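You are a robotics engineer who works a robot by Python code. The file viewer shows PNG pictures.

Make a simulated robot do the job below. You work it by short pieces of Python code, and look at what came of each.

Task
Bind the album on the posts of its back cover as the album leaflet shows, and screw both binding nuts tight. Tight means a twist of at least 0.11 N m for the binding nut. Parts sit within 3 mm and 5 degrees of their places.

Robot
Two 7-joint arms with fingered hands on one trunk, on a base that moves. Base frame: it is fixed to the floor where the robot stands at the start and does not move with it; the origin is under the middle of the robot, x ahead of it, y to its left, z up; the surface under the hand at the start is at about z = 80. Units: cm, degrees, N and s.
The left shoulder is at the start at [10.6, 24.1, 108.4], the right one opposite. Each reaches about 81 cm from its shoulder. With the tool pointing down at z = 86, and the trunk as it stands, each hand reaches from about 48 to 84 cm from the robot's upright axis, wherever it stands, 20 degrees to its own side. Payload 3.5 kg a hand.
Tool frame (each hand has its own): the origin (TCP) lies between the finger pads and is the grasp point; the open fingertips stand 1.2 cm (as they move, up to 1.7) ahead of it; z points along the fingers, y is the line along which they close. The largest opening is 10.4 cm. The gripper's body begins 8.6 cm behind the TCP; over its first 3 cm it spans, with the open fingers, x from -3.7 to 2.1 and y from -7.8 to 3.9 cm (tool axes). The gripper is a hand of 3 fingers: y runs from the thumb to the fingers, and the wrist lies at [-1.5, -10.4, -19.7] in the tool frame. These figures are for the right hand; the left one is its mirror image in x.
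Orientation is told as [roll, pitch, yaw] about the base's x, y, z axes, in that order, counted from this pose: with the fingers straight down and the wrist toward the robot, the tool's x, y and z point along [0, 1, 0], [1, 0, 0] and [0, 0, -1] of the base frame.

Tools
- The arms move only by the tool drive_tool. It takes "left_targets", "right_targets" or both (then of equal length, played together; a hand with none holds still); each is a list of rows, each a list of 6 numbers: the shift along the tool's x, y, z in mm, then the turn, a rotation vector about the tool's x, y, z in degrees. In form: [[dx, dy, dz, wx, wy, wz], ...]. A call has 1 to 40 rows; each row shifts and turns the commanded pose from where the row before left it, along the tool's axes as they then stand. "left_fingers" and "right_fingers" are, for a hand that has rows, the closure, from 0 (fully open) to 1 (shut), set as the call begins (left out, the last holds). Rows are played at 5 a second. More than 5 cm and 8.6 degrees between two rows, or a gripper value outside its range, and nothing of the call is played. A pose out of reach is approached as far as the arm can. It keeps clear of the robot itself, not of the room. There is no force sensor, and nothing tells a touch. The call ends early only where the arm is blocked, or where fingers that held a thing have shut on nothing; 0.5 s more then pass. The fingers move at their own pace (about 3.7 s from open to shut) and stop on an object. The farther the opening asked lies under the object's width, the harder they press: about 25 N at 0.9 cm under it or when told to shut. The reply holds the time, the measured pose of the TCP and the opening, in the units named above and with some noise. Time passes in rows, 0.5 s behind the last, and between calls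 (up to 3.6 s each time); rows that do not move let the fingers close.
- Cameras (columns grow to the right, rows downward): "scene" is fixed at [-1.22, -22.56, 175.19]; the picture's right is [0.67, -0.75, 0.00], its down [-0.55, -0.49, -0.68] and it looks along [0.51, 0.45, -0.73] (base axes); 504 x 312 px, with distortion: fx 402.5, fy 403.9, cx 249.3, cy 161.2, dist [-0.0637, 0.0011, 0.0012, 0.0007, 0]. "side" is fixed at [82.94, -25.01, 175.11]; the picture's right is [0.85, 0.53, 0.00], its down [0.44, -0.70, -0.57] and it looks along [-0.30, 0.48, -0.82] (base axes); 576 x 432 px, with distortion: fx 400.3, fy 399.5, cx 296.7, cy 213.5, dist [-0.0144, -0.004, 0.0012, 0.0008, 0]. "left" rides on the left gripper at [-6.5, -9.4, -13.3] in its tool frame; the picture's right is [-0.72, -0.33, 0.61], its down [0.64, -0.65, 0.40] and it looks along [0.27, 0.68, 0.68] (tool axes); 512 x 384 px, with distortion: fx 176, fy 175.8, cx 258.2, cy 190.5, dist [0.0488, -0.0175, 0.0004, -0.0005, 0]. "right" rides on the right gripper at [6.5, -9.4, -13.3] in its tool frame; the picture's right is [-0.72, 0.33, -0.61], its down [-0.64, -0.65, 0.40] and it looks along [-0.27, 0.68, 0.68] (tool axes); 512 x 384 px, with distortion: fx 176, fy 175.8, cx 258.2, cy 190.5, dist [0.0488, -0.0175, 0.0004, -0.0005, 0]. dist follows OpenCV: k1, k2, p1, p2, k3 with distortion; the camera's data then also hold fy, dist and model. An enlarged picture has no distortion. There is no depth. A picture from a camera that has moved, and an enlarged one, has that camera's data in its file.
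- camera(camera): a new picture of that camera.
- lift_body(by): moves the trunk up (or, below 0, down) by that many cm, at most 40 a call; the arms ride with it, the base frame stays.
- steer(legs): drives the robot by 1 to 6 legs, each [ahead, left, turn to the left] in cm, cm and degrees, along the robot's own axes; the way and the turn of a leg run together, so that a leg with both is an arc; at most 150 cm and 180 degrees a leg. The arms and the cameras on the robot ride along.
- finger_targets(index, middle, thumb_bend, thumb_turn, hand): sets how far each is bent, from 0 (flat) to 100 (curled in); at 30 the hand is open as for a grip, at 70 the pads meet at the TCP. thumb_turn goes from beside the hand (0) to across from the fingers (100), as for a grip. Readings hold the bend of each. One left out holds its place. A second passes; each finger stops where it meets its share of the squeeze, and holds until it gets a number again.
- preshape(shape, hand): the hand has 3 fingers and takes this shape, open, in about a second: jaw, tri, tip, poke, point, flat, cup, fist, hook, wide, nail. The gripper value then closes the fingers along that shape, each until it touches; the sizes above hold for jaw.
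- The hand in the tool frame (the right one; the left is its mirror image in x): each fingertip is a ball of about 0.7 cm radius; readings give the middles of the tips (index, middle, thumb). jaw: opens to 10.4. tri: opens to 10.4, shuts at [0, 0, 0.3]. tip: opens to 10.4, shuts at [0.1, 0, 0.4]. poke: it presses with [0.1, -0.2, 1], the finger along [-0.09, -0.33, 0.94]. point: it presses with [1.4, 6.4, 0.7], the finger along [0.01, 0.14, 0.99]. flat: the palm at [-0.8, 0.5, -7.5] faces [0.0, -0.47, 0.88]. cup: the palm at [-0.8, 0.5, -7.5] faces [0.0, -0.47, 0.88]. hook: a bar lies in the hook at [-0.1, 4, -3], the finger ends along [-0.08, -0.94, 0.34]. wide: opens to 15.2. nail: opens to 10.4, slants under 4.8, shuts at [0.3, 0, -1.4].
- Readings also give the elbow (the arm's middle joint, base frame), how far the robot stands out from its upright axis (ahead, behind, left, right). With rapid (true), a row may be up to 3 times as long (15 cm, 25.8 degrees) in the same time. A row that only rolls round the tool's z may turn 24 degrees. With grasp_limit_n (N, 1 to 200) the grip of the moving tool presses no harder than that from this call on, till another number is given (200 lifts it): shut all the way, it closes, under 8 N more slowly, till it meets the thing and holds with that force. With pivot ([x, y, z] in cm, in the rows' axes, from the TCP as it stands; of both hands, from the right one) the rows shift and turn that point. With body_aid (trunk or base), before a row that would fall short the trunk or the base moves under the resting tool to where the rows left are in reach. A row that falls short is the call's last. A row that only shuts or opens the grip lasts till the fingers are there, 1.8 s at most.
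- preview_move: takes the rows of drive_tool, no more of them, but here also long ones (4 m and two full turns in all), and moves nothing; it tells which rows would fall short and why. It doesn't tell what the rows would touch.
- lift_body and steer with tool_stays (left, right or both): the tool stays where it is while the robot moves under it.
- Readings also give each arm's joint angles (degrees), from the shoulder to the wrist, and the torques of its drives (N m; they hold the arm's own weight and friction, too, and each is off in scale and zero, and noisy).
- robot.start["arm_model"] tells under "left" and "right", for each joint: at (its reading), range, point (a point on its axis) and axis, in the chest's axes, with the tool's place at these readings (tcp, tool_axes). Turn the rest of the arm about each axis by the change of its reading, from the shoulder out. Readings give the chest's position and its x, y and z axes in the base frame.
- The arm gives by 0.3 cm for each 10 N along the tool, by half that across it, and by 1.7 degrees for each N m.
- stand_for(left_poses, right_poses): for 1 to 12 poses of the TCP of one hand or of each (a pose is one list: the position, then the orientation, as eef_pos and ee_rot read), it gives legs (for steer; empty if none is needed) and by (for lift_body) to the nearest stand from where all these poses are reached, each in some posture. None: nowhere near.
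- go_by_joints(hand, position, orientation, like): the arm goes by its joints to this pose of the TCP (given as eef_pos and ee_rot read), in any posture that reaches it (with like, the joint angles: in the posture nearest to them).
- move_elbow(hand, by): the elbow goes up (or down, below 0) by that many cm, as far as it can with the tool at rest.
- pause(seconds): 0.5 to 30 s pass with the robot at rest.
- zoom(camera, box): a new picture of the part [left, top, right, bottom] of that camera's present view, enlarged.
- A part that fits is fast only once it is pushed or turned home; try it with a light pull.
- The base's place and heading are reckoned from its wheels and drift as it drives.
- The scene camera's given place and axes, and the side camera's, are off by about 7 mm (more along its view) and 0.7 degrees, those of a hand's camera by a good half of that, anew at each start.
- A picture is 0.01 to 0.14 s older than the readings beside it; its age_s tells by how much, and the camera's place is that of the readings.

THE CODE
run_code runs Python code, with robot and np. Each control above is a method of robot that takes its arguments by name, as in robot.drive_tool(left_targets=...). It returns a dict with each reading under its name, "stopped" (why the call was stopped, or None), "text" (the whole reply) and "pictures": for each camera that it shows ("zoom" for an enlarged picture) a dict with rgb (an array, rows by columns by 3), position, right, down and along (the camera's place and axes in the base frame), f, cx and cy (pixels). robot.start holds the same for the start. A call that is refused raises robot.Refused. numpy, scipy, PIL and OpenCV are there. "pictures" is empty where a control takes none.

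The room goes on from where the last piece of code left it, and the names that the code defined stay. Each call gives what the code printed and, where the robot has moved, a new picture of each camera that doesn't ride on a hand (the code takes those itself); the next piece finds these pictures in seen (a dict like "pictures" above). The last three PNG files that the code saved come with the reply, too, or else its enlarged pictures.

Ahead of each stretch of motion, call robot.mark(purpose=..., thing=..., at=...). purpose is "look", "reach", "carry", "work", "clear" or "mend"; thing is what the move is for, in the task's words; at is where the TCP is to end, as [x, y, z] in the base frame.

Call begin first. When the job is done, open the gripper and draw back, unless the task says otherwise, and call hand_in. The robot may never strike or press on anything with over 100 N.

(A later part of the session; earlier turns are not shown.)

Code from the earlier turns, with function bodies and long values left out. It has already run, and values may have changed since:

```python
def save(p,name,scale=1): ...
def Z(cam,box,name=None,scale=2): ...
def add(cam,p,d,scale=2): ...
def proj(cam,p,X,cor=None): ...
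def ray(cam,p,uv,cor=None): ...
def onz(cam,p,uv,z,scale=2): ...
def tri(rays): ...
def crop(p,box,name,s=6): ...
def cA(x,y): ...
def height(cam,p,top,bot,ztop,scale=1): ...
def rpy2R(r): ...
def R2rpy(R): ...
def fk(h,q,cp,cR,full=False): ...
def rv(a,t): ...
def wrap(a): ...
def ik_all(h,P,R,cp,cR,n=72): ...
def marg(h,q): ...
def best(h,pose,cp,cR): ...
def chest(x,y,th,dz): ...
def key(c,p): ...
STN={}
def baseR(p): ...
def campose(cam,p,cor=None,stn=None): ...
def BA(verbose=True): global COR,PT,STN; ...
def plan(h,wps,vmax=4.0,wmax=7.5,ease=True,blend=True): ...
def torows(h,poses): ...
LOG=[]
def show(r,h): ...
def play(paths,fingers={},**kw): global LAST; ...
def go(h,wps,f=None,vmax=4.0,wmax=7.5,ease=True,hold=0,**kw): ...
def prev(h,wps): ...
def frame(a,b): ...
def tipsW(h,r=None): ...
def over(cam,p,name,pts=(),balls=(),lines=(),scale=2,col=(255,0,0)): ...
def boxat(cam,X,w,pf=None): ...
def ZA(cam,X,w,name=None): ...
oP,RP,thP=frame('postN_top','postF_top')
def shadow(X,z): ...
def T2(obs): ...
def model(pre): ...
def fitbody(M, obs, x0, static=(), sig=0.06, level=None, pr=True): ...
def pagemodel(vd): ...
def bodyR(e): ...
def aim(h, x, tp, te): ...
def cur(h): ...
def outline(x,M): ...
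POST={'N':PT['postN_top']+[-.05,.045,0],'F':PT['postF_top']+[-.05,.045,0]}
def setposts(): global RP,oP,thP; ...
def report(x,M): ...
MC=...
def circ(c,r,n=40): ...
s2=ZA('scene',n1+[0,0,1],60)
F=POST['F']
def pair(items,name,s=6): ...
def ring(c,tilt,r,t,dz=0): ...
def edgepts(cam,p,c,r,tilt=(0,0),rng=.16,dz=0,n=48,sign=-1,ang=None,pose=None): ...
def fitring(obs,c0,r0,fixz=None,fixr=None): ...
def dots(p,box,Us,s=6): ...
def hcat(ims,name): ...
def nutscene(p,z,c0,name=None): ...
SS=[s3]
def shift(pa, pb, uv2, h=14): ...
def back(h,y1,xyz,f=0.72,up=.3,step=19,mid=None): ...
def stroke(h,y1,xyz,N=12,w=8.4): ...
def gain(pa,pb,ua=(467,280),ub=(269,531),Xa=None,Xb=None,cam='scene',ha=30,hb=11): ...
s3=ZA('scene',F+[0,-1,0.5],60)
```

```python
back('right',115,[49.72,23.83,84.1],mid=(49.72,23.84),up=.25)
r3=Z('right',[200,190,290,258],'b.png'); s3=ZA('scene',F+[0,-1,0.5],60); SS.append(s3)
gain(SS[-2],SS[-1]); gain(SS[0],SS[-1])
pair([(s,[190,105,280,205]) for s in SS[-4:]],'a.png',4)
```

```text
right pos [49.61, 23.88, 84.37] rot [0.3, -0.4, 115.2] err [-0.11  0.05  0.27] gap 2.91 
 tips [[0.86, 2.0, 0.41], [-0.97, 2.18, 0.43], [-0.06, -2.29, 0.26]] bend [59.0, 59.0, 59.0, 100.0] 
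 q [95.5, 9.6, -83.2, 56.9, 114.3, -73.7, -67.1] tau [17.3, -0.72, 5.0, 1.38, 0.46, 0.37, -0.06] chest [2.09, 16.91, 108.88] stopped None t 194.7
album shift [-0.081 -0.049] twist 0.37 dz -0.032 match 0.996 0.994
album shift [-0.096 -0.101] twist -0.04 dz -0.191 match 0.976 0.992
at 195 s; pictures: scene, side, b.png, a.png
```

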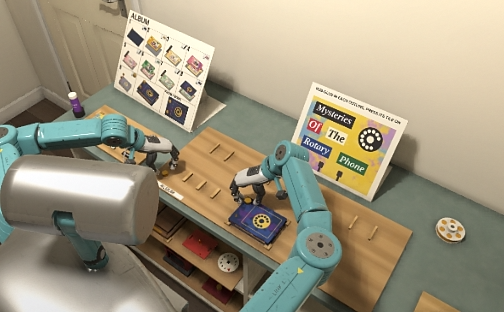

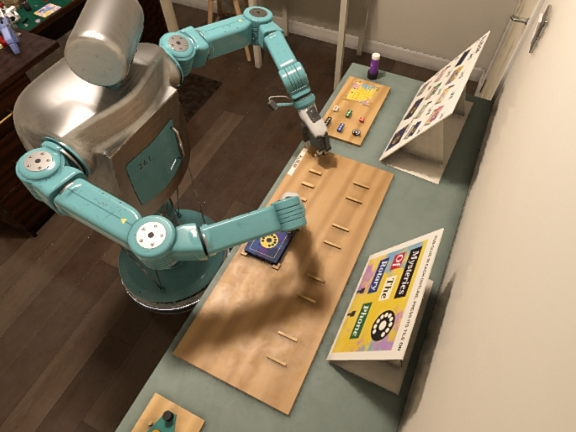

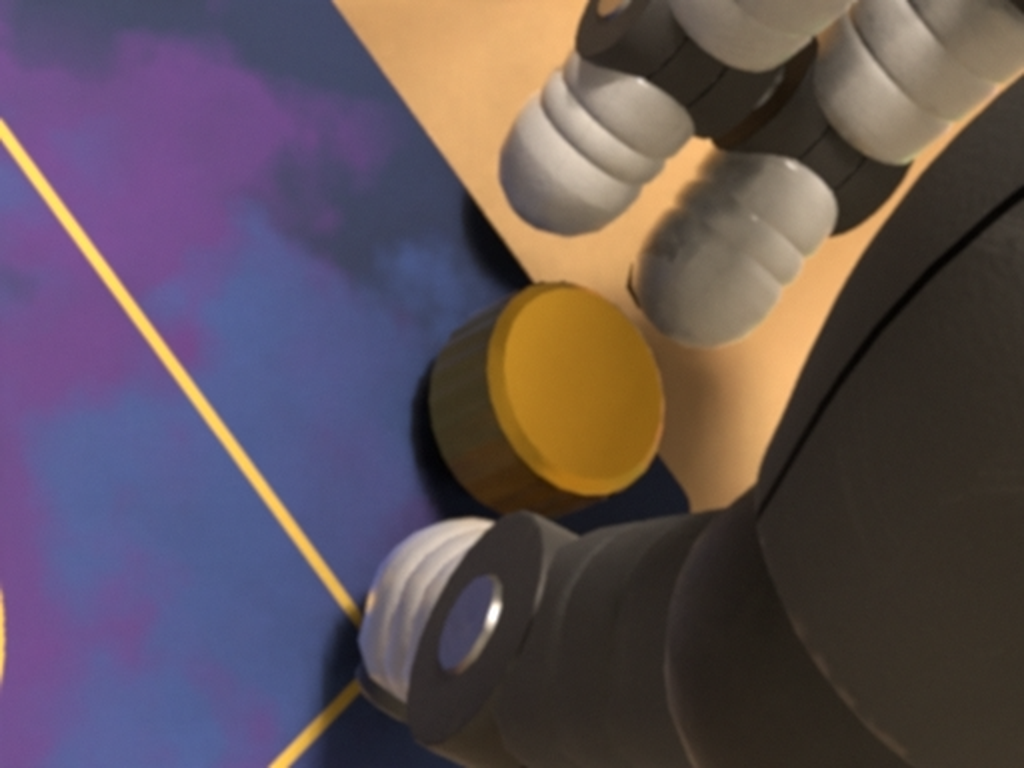

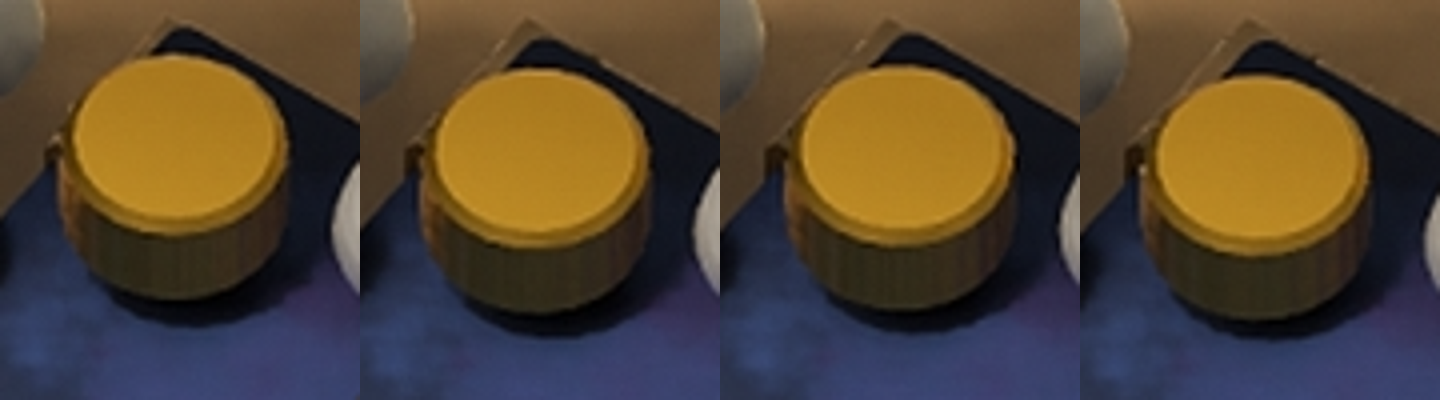

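```python
stroke('right',-64,[49.69,23.83,84.0])
rC=Z('right',[200,190,290,258],'a.png'); pH=ZA('side',oP+[0,-5.5,-1],96,'b.png')
```

```text
right pos [49.8, 23.85, 84.23] rot [-0.1, 0.1, -64.2] err [0.11 0.02 0.23] gap 1.09 
 tips [[0.92, 1.06, 0.38], [-0.88, 1.12, 0.46], [0.06, -1.36, 0.28]] bend [67.0, 67.0, 65.0, 100.0] 
 q [99.3, -14.3, -93.2, 54.0, 62.3, -113.0, 134.6] tau [14.88, -1.07, 4.21, 0.01, -0.51, -0.54, -0.07] chest [2.08, 16.92, 108.9] stopped None t 200.9
at 201 s; pictures: scene, side, a.png, b.png
```

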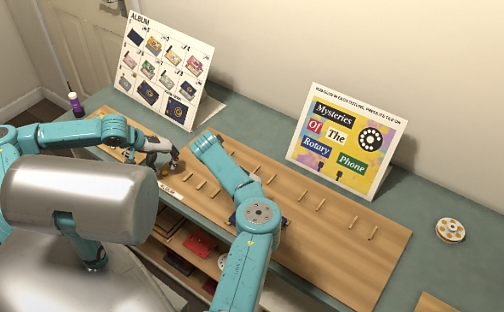

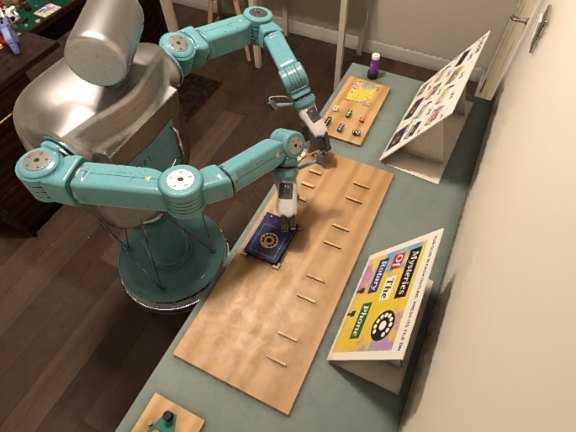

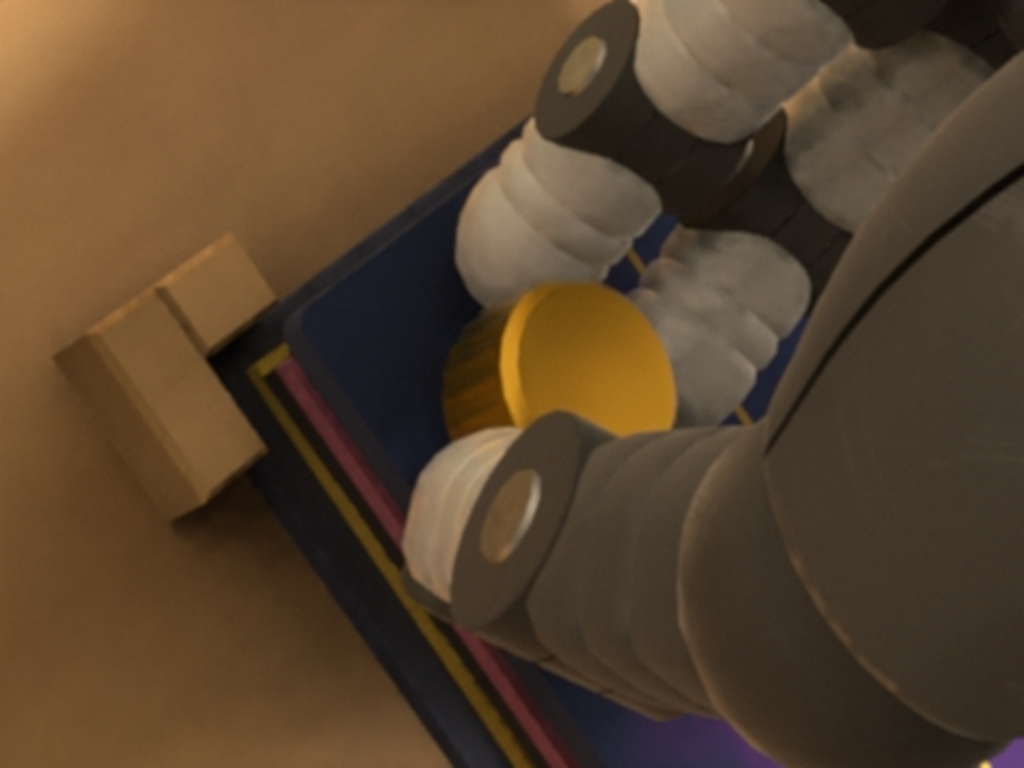

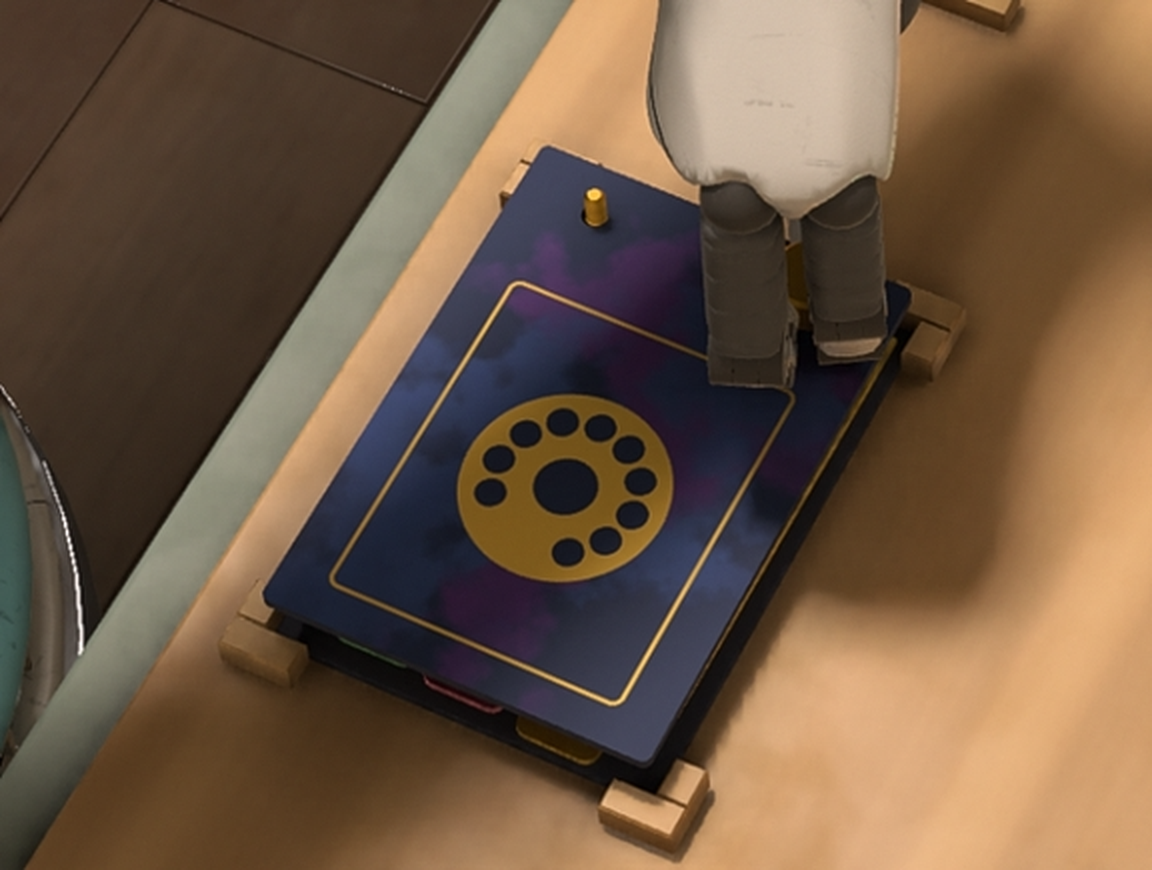

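```python
back('right',115,[49.72,23.83,84.1],mid=(49.72,23.84),up=.3)
r3=Z('right',[200,190,290,258],'b.png'); s3=ZA('scene',F+[0,-1,0.5],60); SS.append(s3)
gain(SS[-2],SS[-1]); gain(SS[0],SS[-1])
pair([(s,[190,105,280,205]) for s in SS[-3:]]+[(s2,[201,138,291,238])],'a.png',4)
```

```text
right pos [49.7, 23.87, 84.15] rot [0.1, -0.3, 115.2] err [-0.02  0.04  0.05] gap 2.88 
 tips [[0.94, 2.22, 0.36], [-0.94, 2.18, 0.37], [0.04, -2.19, 0.35]] bend [59.0, 59.0, 59.0, 100.0] 
 q [95.7, 9.6, -83.6, 57.2, 114.4, -73.4, -66.9] tau [17.25, -0.75, 5.07, 1.18, 0.48, 0.19, -0.14] chest [2.12, 16.93, 108.84] stopped None t 204.9
album shift [0.074 0.021] twist -0.17 dz -0.046 match 0.995 0.995
album shift [-0.022 -0.08 ] twist -0.19 dz -0.232 match 0.978 0.992
at 205 s; pictures: scene, side, b.png, a.png
```

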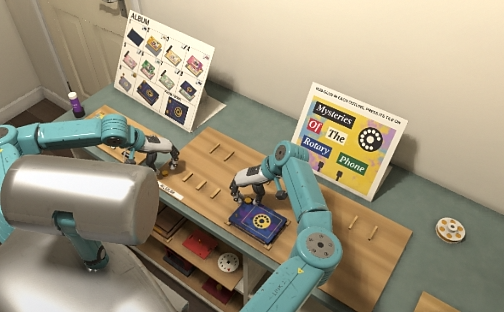

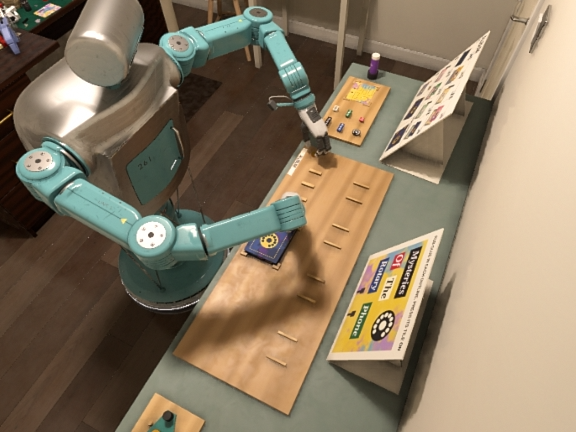

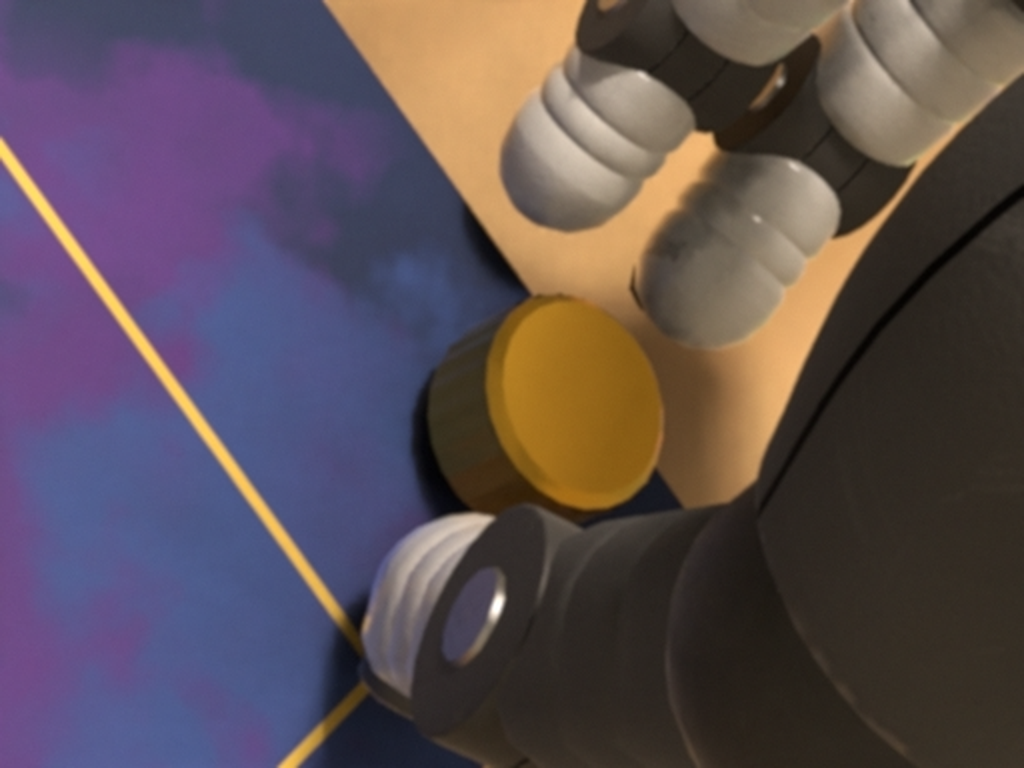

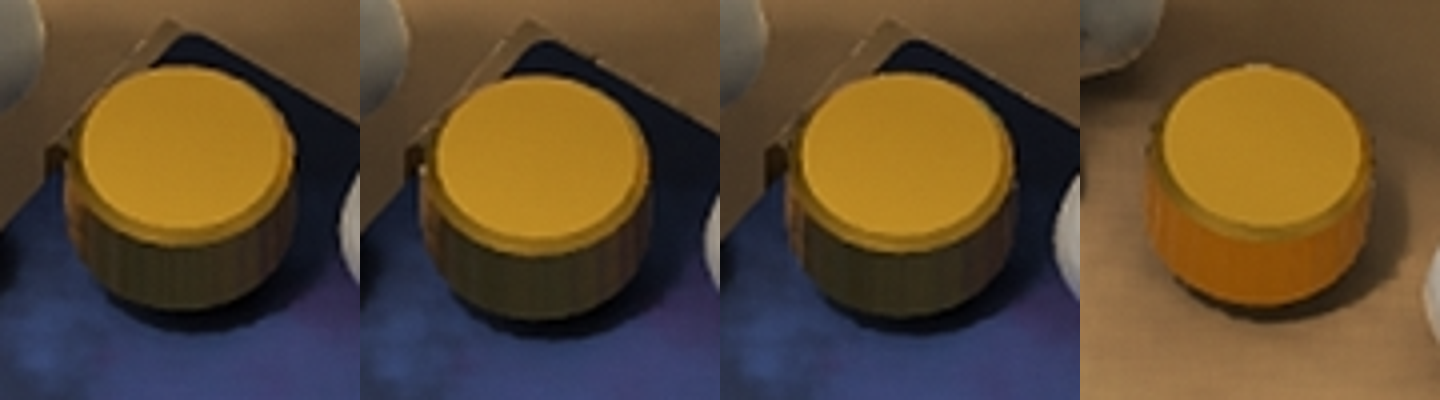

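```python
stroke('right',45,[49.69,23.82,84.04])
rC=Z('right',[200,190,290,258],'a.png'); pH=ZA('side',oP+[0,-5.5,-1],96,'b.png')
print([ (round(l[1][5]),l[2]['right_joint torques'][4:]) for l in LOG[-22:]])
```

```text
right pos [49.68, 23.88, 84.01] rot [0.1, 0.1, 45.1] err [-0.01  0.06 -0.03] gap 1.15 
 tips [[0.87, 1.08, 0.36], [-0.77, 1.16, 0.37], [-0.04, -1.52, 0.28]] bend [67.0, 67.0, 64.0, 100.0] 
 q [107.6, 19.9, -103.5, 95.8, 64.6, -49.7, 49.3] tau [15.47, -0.46, 6.45, -0.54, -0.26, 0.28, -0.07] chest [2.08, 16.93, 108.89] stopped None t 208.4
[(100, [0.34, 0.26, -0.19]), (100, [-0.1, 0.28, -0.19]), (100, [0.52, 0.39, -0.15]), (100, [0.43, 0.52, -0.11]), (100, [0.54, 0.55, -0.12]), (-65, [-0.41, -0.32, -0.06]), (105, [0.43, 0.34, -0.15]), (105, [0.22, 0.13, -0.08]), (-65, [-0.83, -0.15, -0.01]), (105, [0.37, 0.42, -0.07]), (-75, [-1.02, 0.01, 0.06]), (-75, [-0.4, -0.36, -0.11]), (115, [0.45, 0.36, -0.09]), (-70, [-0.22, -1.27, -0.2]), (115, [0.46, 0.38, -0.06]), (-64, [-0.58, -0.42, -0.08]), (115, [0.47, 0.34, -0.08]), (-64, [-0.45, -0.56, -0.09]), (115, [0.46, 0.37, -0.06]), (-64, [-0.51, -0.54, -0.07]), (115, [0.48, 0.19, -0.14]), (45, [-0.26, 0.28, -0.07])]
at 208 s; pictures: scene, side, a.png, b.png
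```

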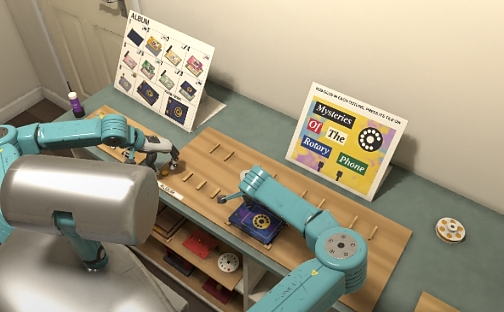

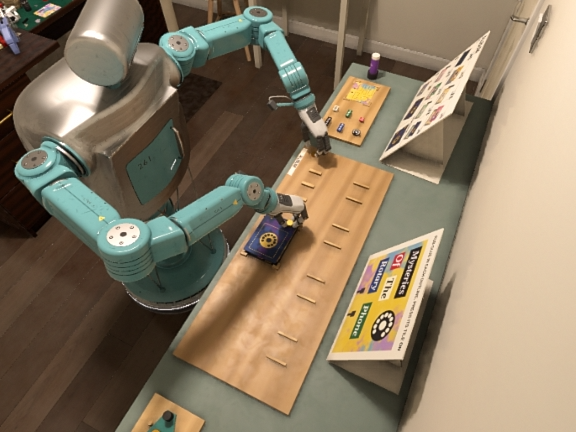

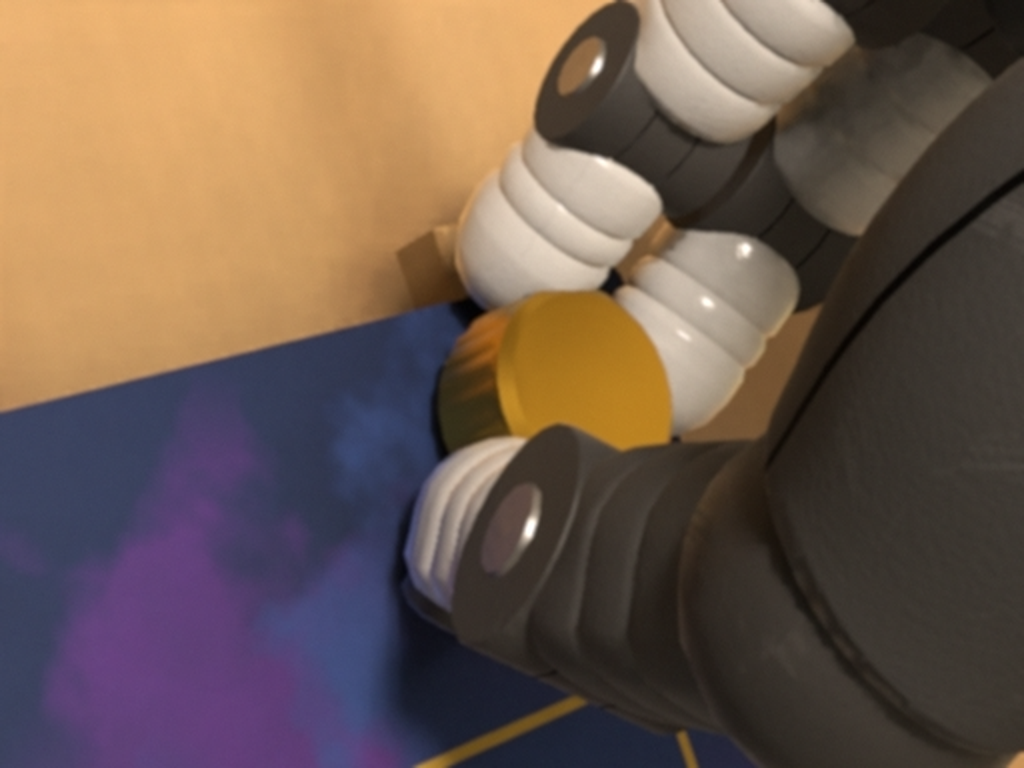

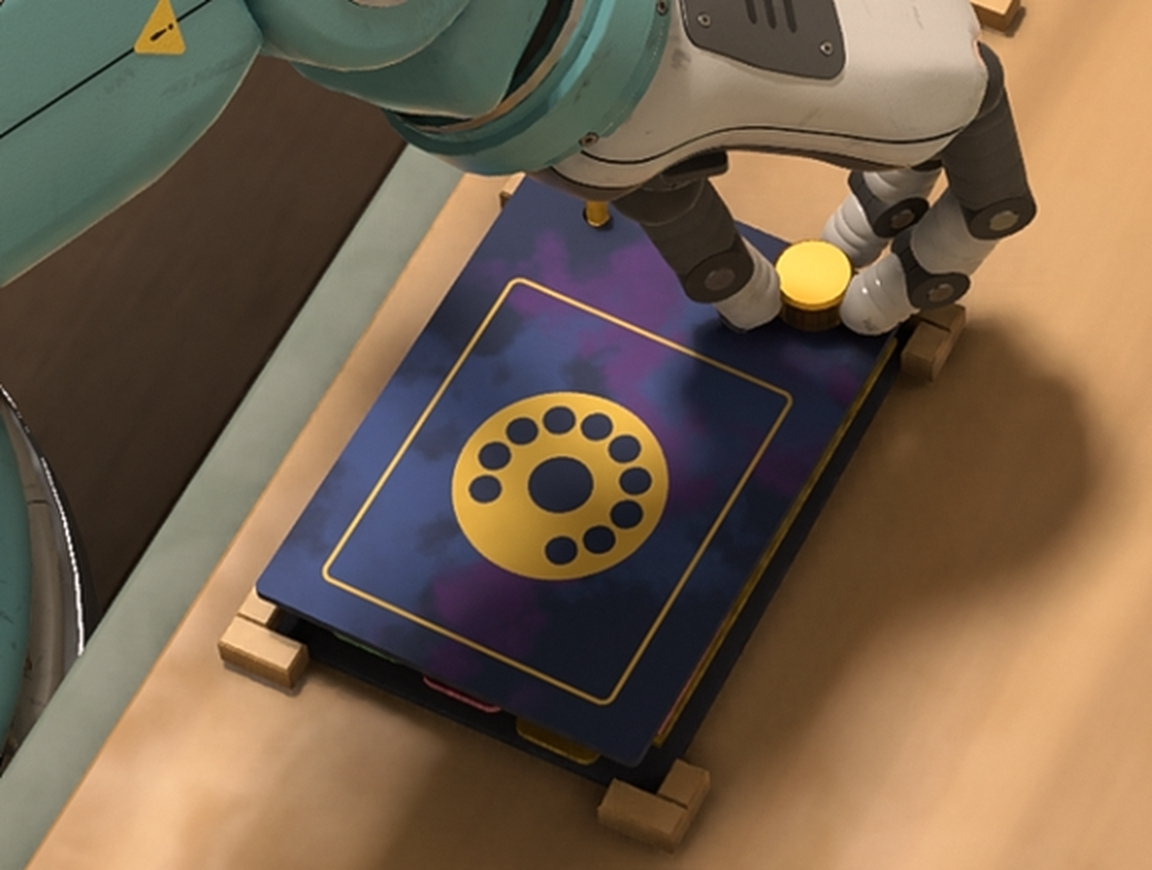

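```python
sF=ZA('scene',oP+[0,-5.5,-1],84,'a.png'); r3w=Z('right',[110,130,330,295],'b.png'); p3=ZA('side',F+[-1,-1,0.5],60,'c.png')
```

```text
at 208 s; pictures: a.png, b.png, c.png
```

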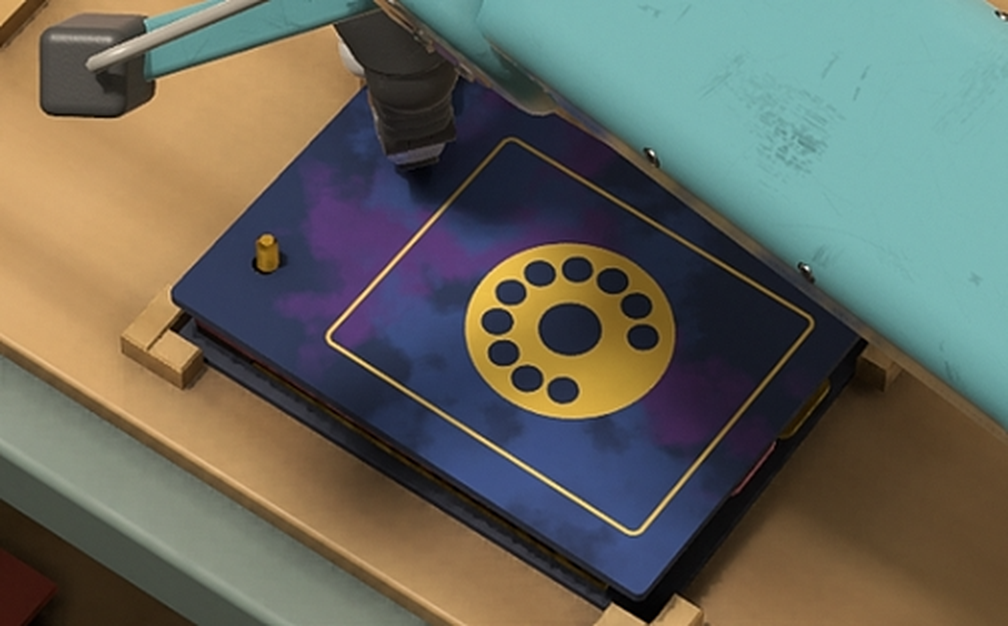

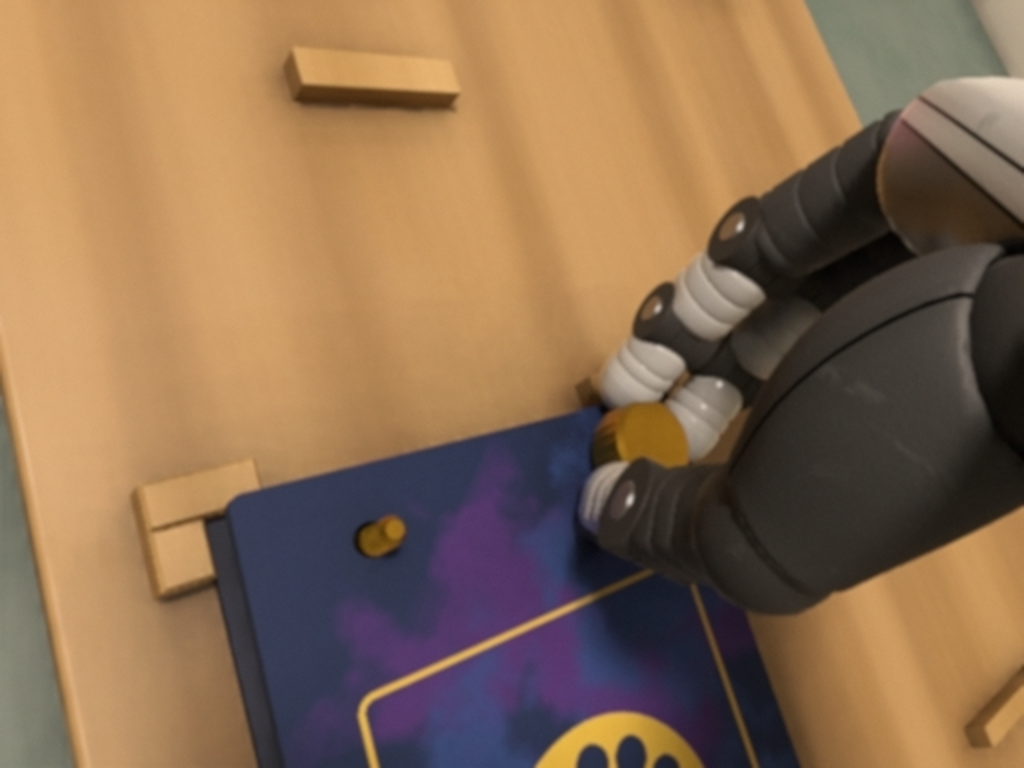

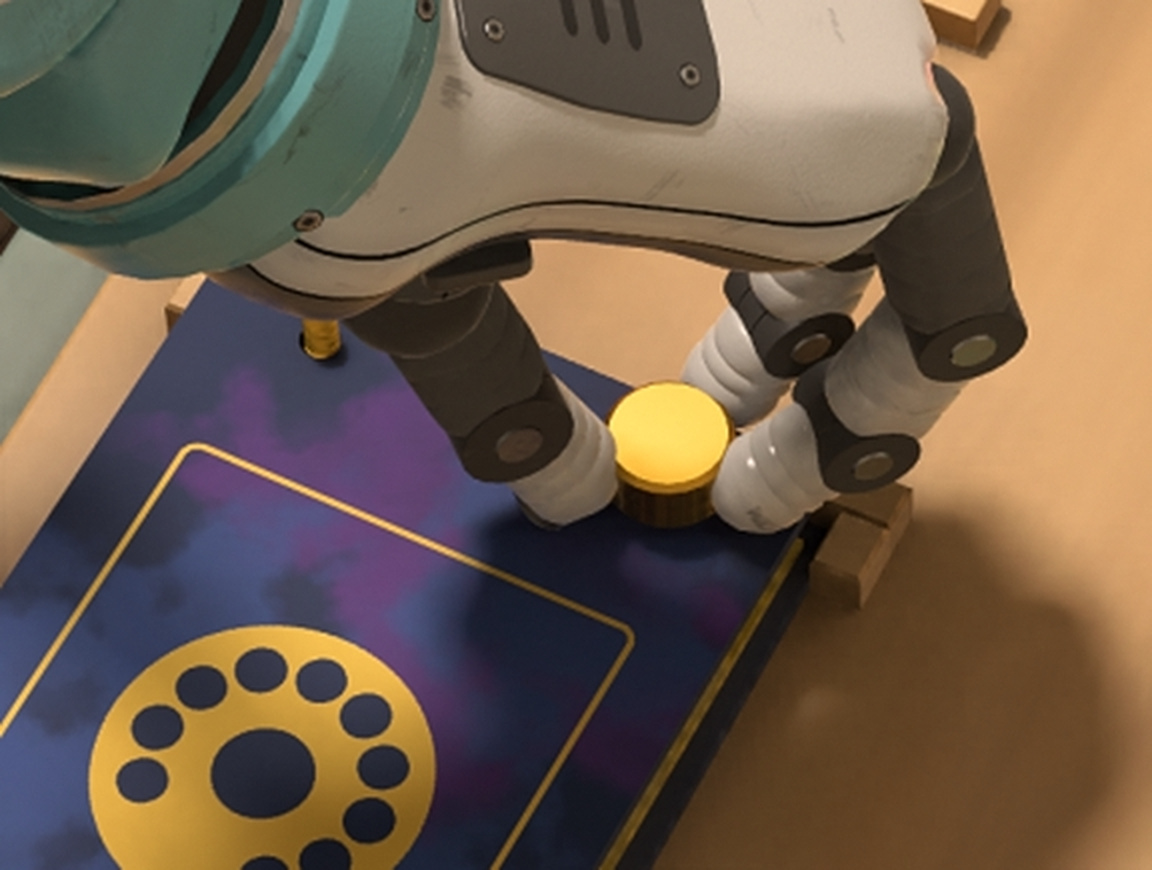

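```python
OB=[('side',pH,dict(fNL=(514,281),fFL=(790,400),fNR=(324,575),fFR=(606,703),d1=(485.5,488.5),d10=(561,550.5),dial=(560.5,484.5))),
('scene',sF,dict(fNL=(328,339),fFL=(511,139),fNR=(634,534),fFR=(813,322),d1=(562.5,389.5),d10=(643,337),dial=(570,329))),
('right',r3w,dict(fNL=(365,703)))]
xc=fitbody(MC,OB,np.r_[oP-[0,0,.9],0,0,6],sig=.15); STN[key('right',r3w)]=xc[6:]
pN=onz('scene',sF,(266.5,239),83.73); print(pN,T2([('scene',sF,(266.5,239)),('right',r3w,(394,527))]))
nt=T2([('side',p3,(669,432.5)),('right',r3 if False else rC,(592,388))]); print(nt,onz('side',p3,(669,432.5),84.1))
def place(xc,pN,pF,yc=-5.5):
    o=(pN+pF)/2; th=np.degrees(np.arctan2(*(pF-pN)[1::-1])); E=bodyR([0,0,th]); Rb=bodyR(xc[3:6])
    print('posts',o,th,np.linalg.norm((pF-pN)[:2]),'cover yaw',xc[5]-th)
    for nm,q in dict(hN=MC['hN'],hF=MC['hF'],centre=np.array([0,yc,0])).items(): print(nm,(E.T@(xc[:3]+Rb@q-o)-q)[:2])
place(xc,pN,onz('side',p3,(669,432.5),84.1))
```

```text
body [46.854 23.366 82.81  -0.16   0.075  5.479] sd [0.011 0.007 0.022 0.155 0.203 0.076] 
stn [-0.209  0.024 -0.074  0.002  0.013 -0.   ] res [ 2.4 -0.2  0.3 -1.   1.4  0.5 -0.8 -0.4 -1.4  0.6 -0.9 -0.4 -0.9  0.8 -0.6 -1.   0.2  0.2  2.  -2.  -0.3 -0.3 -0.1  1.5 -1.   0.7 -0.   0.7 -0.1  0.  -1.4
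  0.2 -0.5  0.   0.2 -0. ]
[44.176 23.117 83.73 ] (array([44.117, 23.086, 83.793]), [0.025, 0.025])
(array([49.707, 23.718, 84.058]), [0.055, 0.055]) [49.73  23.754 84.1  ]
posts [46.953 23.435 83.915] 6.549164263118929 5.589916557270634 cover yaw -1.0706105262497774
hN [-0.105 -0.005]
hF [-0.106 -0.11 ]
centre [-0.208 -0.057]
at 208 s; pictures: none, as the robot has not moved
```

```python
pHo,rCo=pH,rC
go('right',[[49.7,23.82,84.1,0,0,35],[49.7,23.82,84.1,0,0,-10]],wmax=8.4)
rC=Z('right',[200,190,290,258],'a.png'); pH=ZA('side',oP+[0,-5.5,-1],96,'b.png')
```

```text
right pos [49.66, 23.92, 84.12] rot [0.2, 0.2, -9.9] err [-0.04  0.1   0.02] gap 1.15 
 tips [[0.87, 1.08, 0.36], [-0.88, 1.04, 0.36], [-0.04, -1.52, 0.28]] bend [67.0, 67.0, 64.0, 100.0] 
 q [106.5, 5.1, -101.7, 90.0, 56.6, -86.8, 105.4] tau [14.97, -0.36, 6.28, -0.42, -0.56, -0.1, -0.03] chest [1.97, 17.07, 108.93] stopped None t 210.4
at 210 s; pictures: scene, side, a.png, b.png
```

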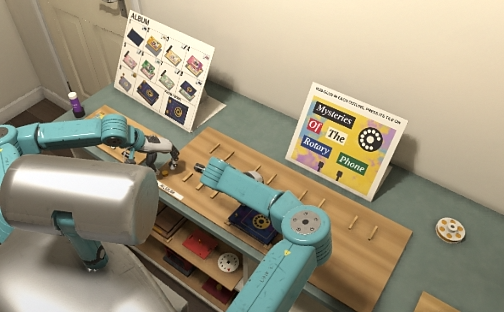

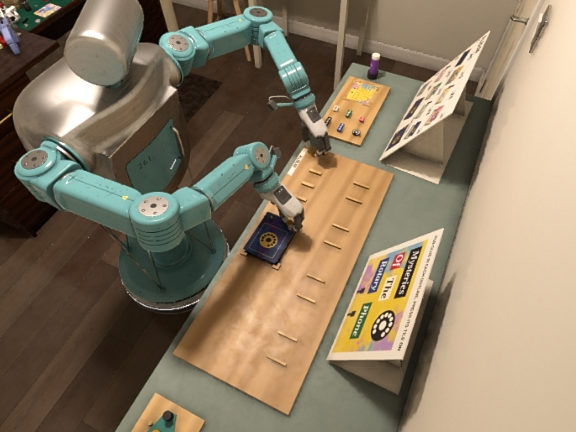

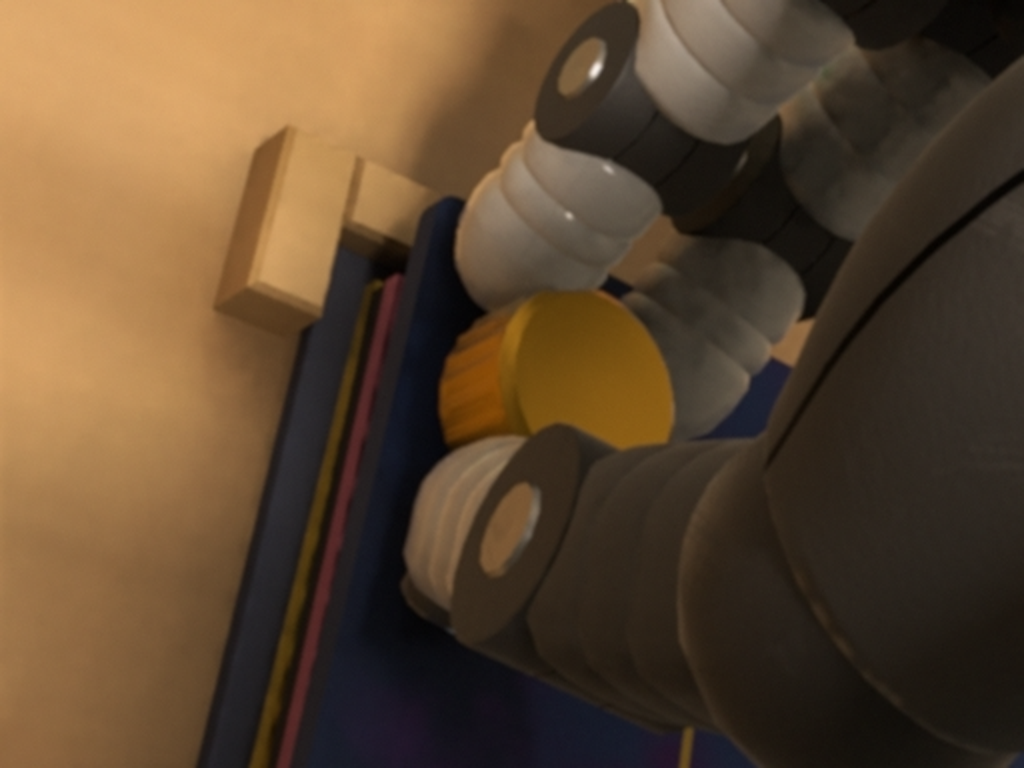

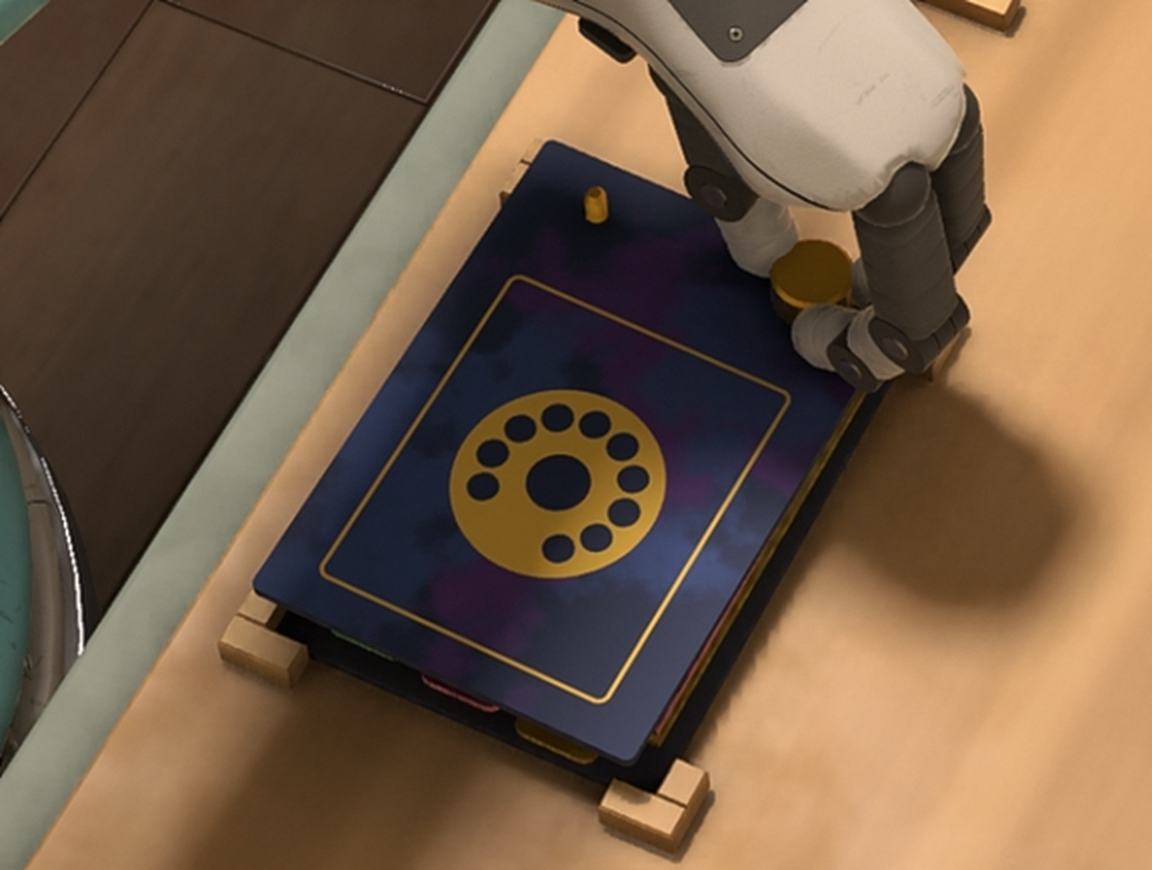

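```python
FE=dict(fNL=(514,281),fFL=(790,400),fNR=(324,575),fFR=(606,703),d1=(485.5,488.5),d10=(561,550.5),dial=(560.5,484.5)); pRef=pHo; xRef=xc.copy(); pNref=np.array([44.16,23.11,83.73]); pFref=onz('side',p3,(669,432.5),84.1)
def coverpose(p,keys=None):
    D={}
    for k,u in FE.items():
        if keys and k not in keys: continue
        try:
            s,m=shift(pRef,p,u,10)
            if m>.85: D[k]=(onz('side',pRef,u,82.8),onz('side',p,np.array(u)+s,82.8))
        except Exception: pass
    A=np.array([v[0][:2] for v in D.values()]); B=np.array([v[1][:2] for v in D.values()]); a=A-A.mean(0); b=B-B.mean(0)
    th=np.arctan2((a[:,0]*b[:,1]-a[:,1]*b[:,0]).sum(),(a*b).sum()); Q=bodyR([0,0,np.degrees(th)])[:2,:2]
    x_=xRef.copy(); x_[:2]=Q@(xRef[:2]-A.mean(0))+B.mean(0); x_[5]+=np.degrees(th); print(list(D),np.abs(a@Q.T-b).max()); return x_
x1=coverpose(pH); print(x1[:6])
sF=ZA('scene',oP+[0,-5.5,-1],84,'a.png'); p3=ZA('side',F+[-1,-1,0.5],60,'c.png')
```

```text
['fNL', 'fFL', 'fNR', 'fFR', 'd1', 'd10'] 0.022193511370141472
[46.811 23.388 82.81  -0.16   0.075  5.173]
at 210 s; pictures: a.png, c.png
```

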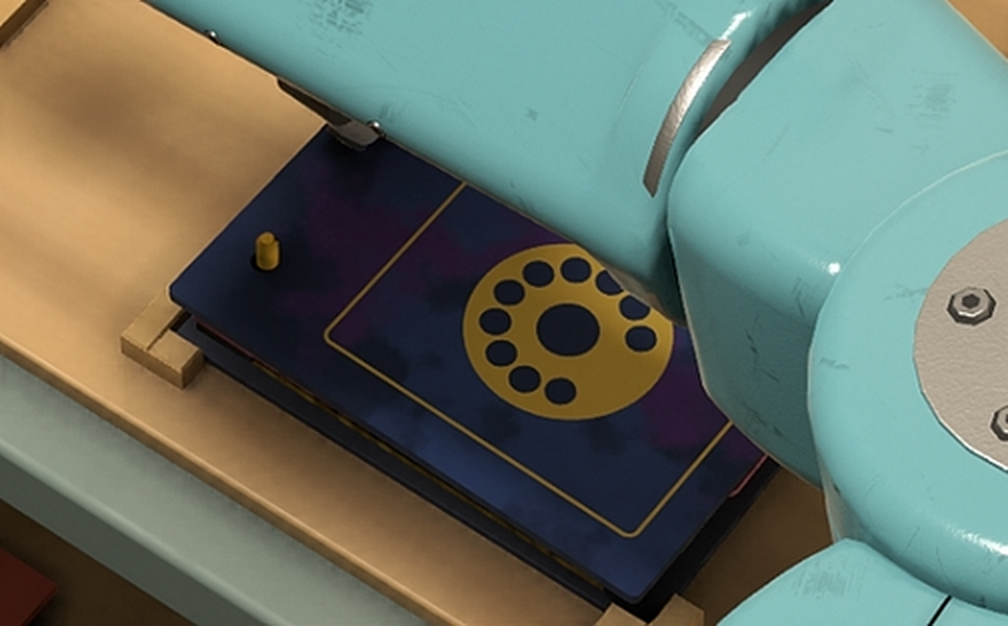

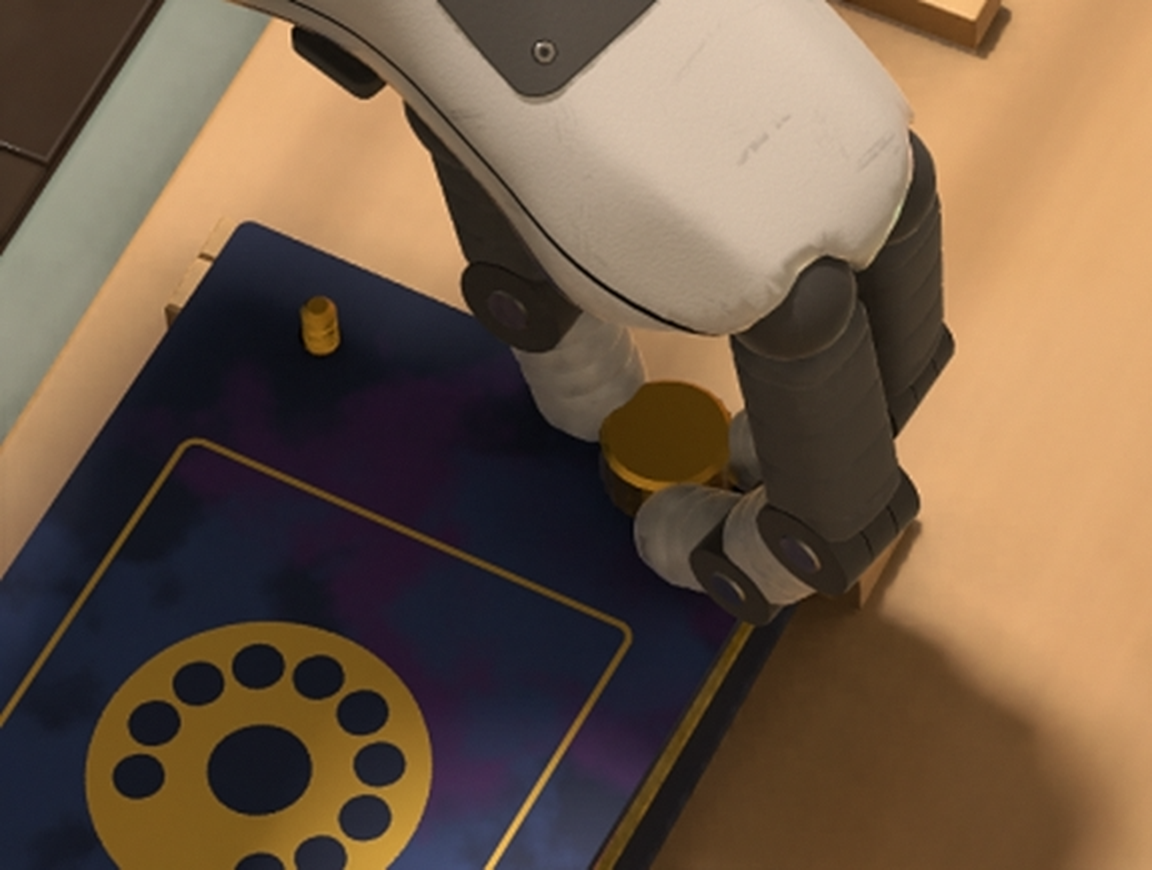

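```python
pN,e=T2([('scene',sF,(266.5,237.5)),('side',p3,(319.5,306))]); print(pN,e)
pF=onz('side',p3,(666,431.5),84.09); place(x1,pN,pF)
def bright(p,g=2.2):
    q=dict(p); q['rgb']=np.clip(255*(p['rgb']/255.*g)**.7,0,255).astype(np.uint8); return q
sN=ZA('scene',pN-[0,0,.7],40); pNs=ZA('side',pN-[0,0,.7],40)
def box(cam,p,X,h): u=proj(cam,p,X).astype(int); return [u[0]-h,u[1]-h,u[0]+h,u[1]+h]
rN=ZA('right',pN-[0,0,.7],60)
pair([(bright(sN),box('scene',sN,pN-[0,0,.7],40)),(bright(pNs),box('side',pNs,pN-[0,0,.7],40)),(bright(rN),box('right',rN,pN-[0,0,.7],70))],'a.png',5)
```

```text
[44.177 23.114 83.789] [0.002, 0.002]
posts [46.929 23.433 83.939] 6.6089996662511785 5.540443443278992 cover yaw -1.4363935013964273
hN [-0.122  0.04 ]
hF [-0.123 -0.1  ]
centre [-0.26  -0.029]
at 210 s; pictures: a.png
```

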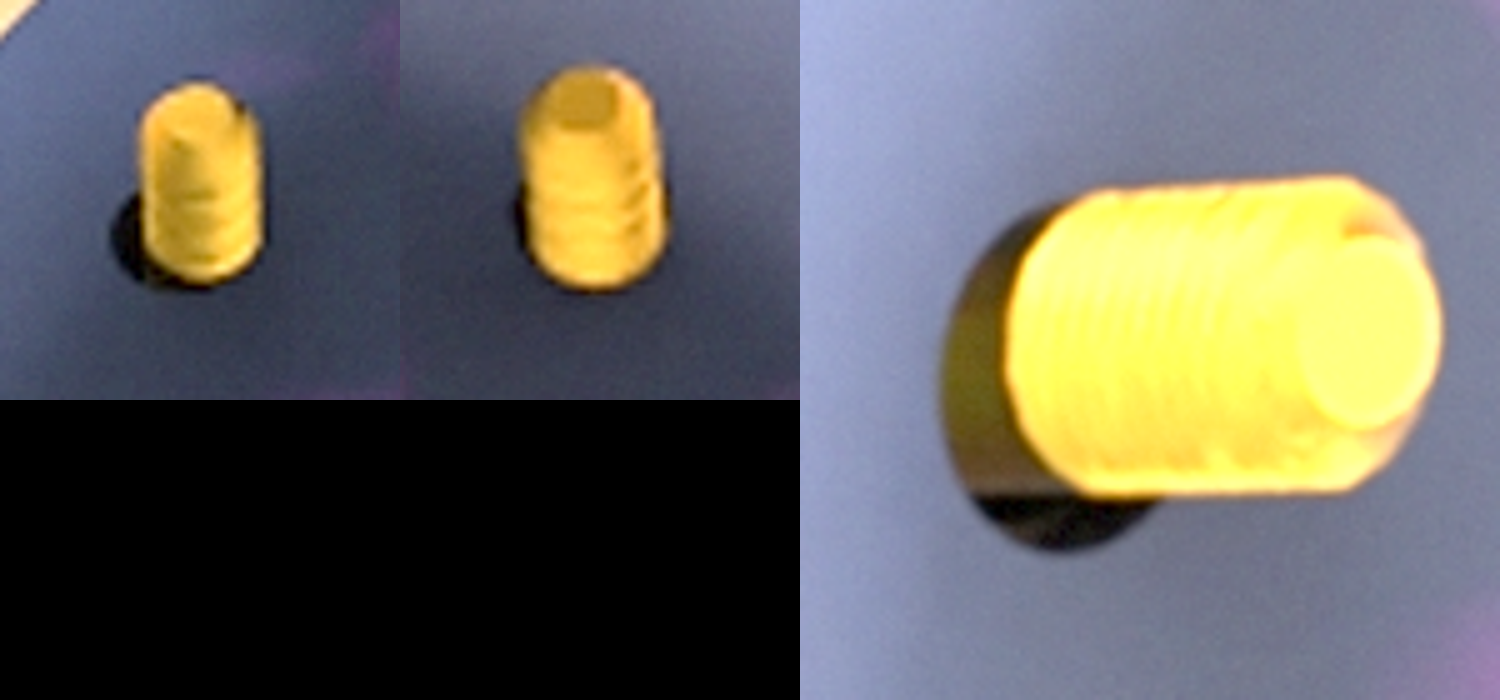

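```python
go('right',[[49.69,23.82,84.06,0,0,-20],[49.69,23.82,84.06,0,0,-64]],wmax=8.4)
rCo=rC; rC=Z('right',[200,190,290,258],'a.png'); pH=ZA('side',oP+[0,-5.5,-1],96,'b.png'); print(coverpose(pH)[:6])
```

```text
right pos [49.71, 23.76, 84.17] rot [0.0, 0.4, -64.0] err [ 0.02 -0.06  0.11] gap 1.16 
 tips [[0.87, 1.08, 0.36], [-0.95, 1.0, 0.46], [-0.04, -1.52, 0.28]] bend [68.0, 67.0, 64.0, 100.0] 
 q [100.8, -14.1, -95.2, 54.6, 65.1, -112.0, 135.2] tau [15.47, -0.96, 4.3, 0.45, -0.54, -0.32, -0.14] chest [2.12, 16.93, 108.85] stopped None t 212.3
['fNL', 'fNR', 'fFR', 'd1', 'd10'] 0.01496189067910958
[46.763 23.364 82.81  -0.16   0.075  5.393]
at 212 s; pictures: scene, side, a.png, b.png
```

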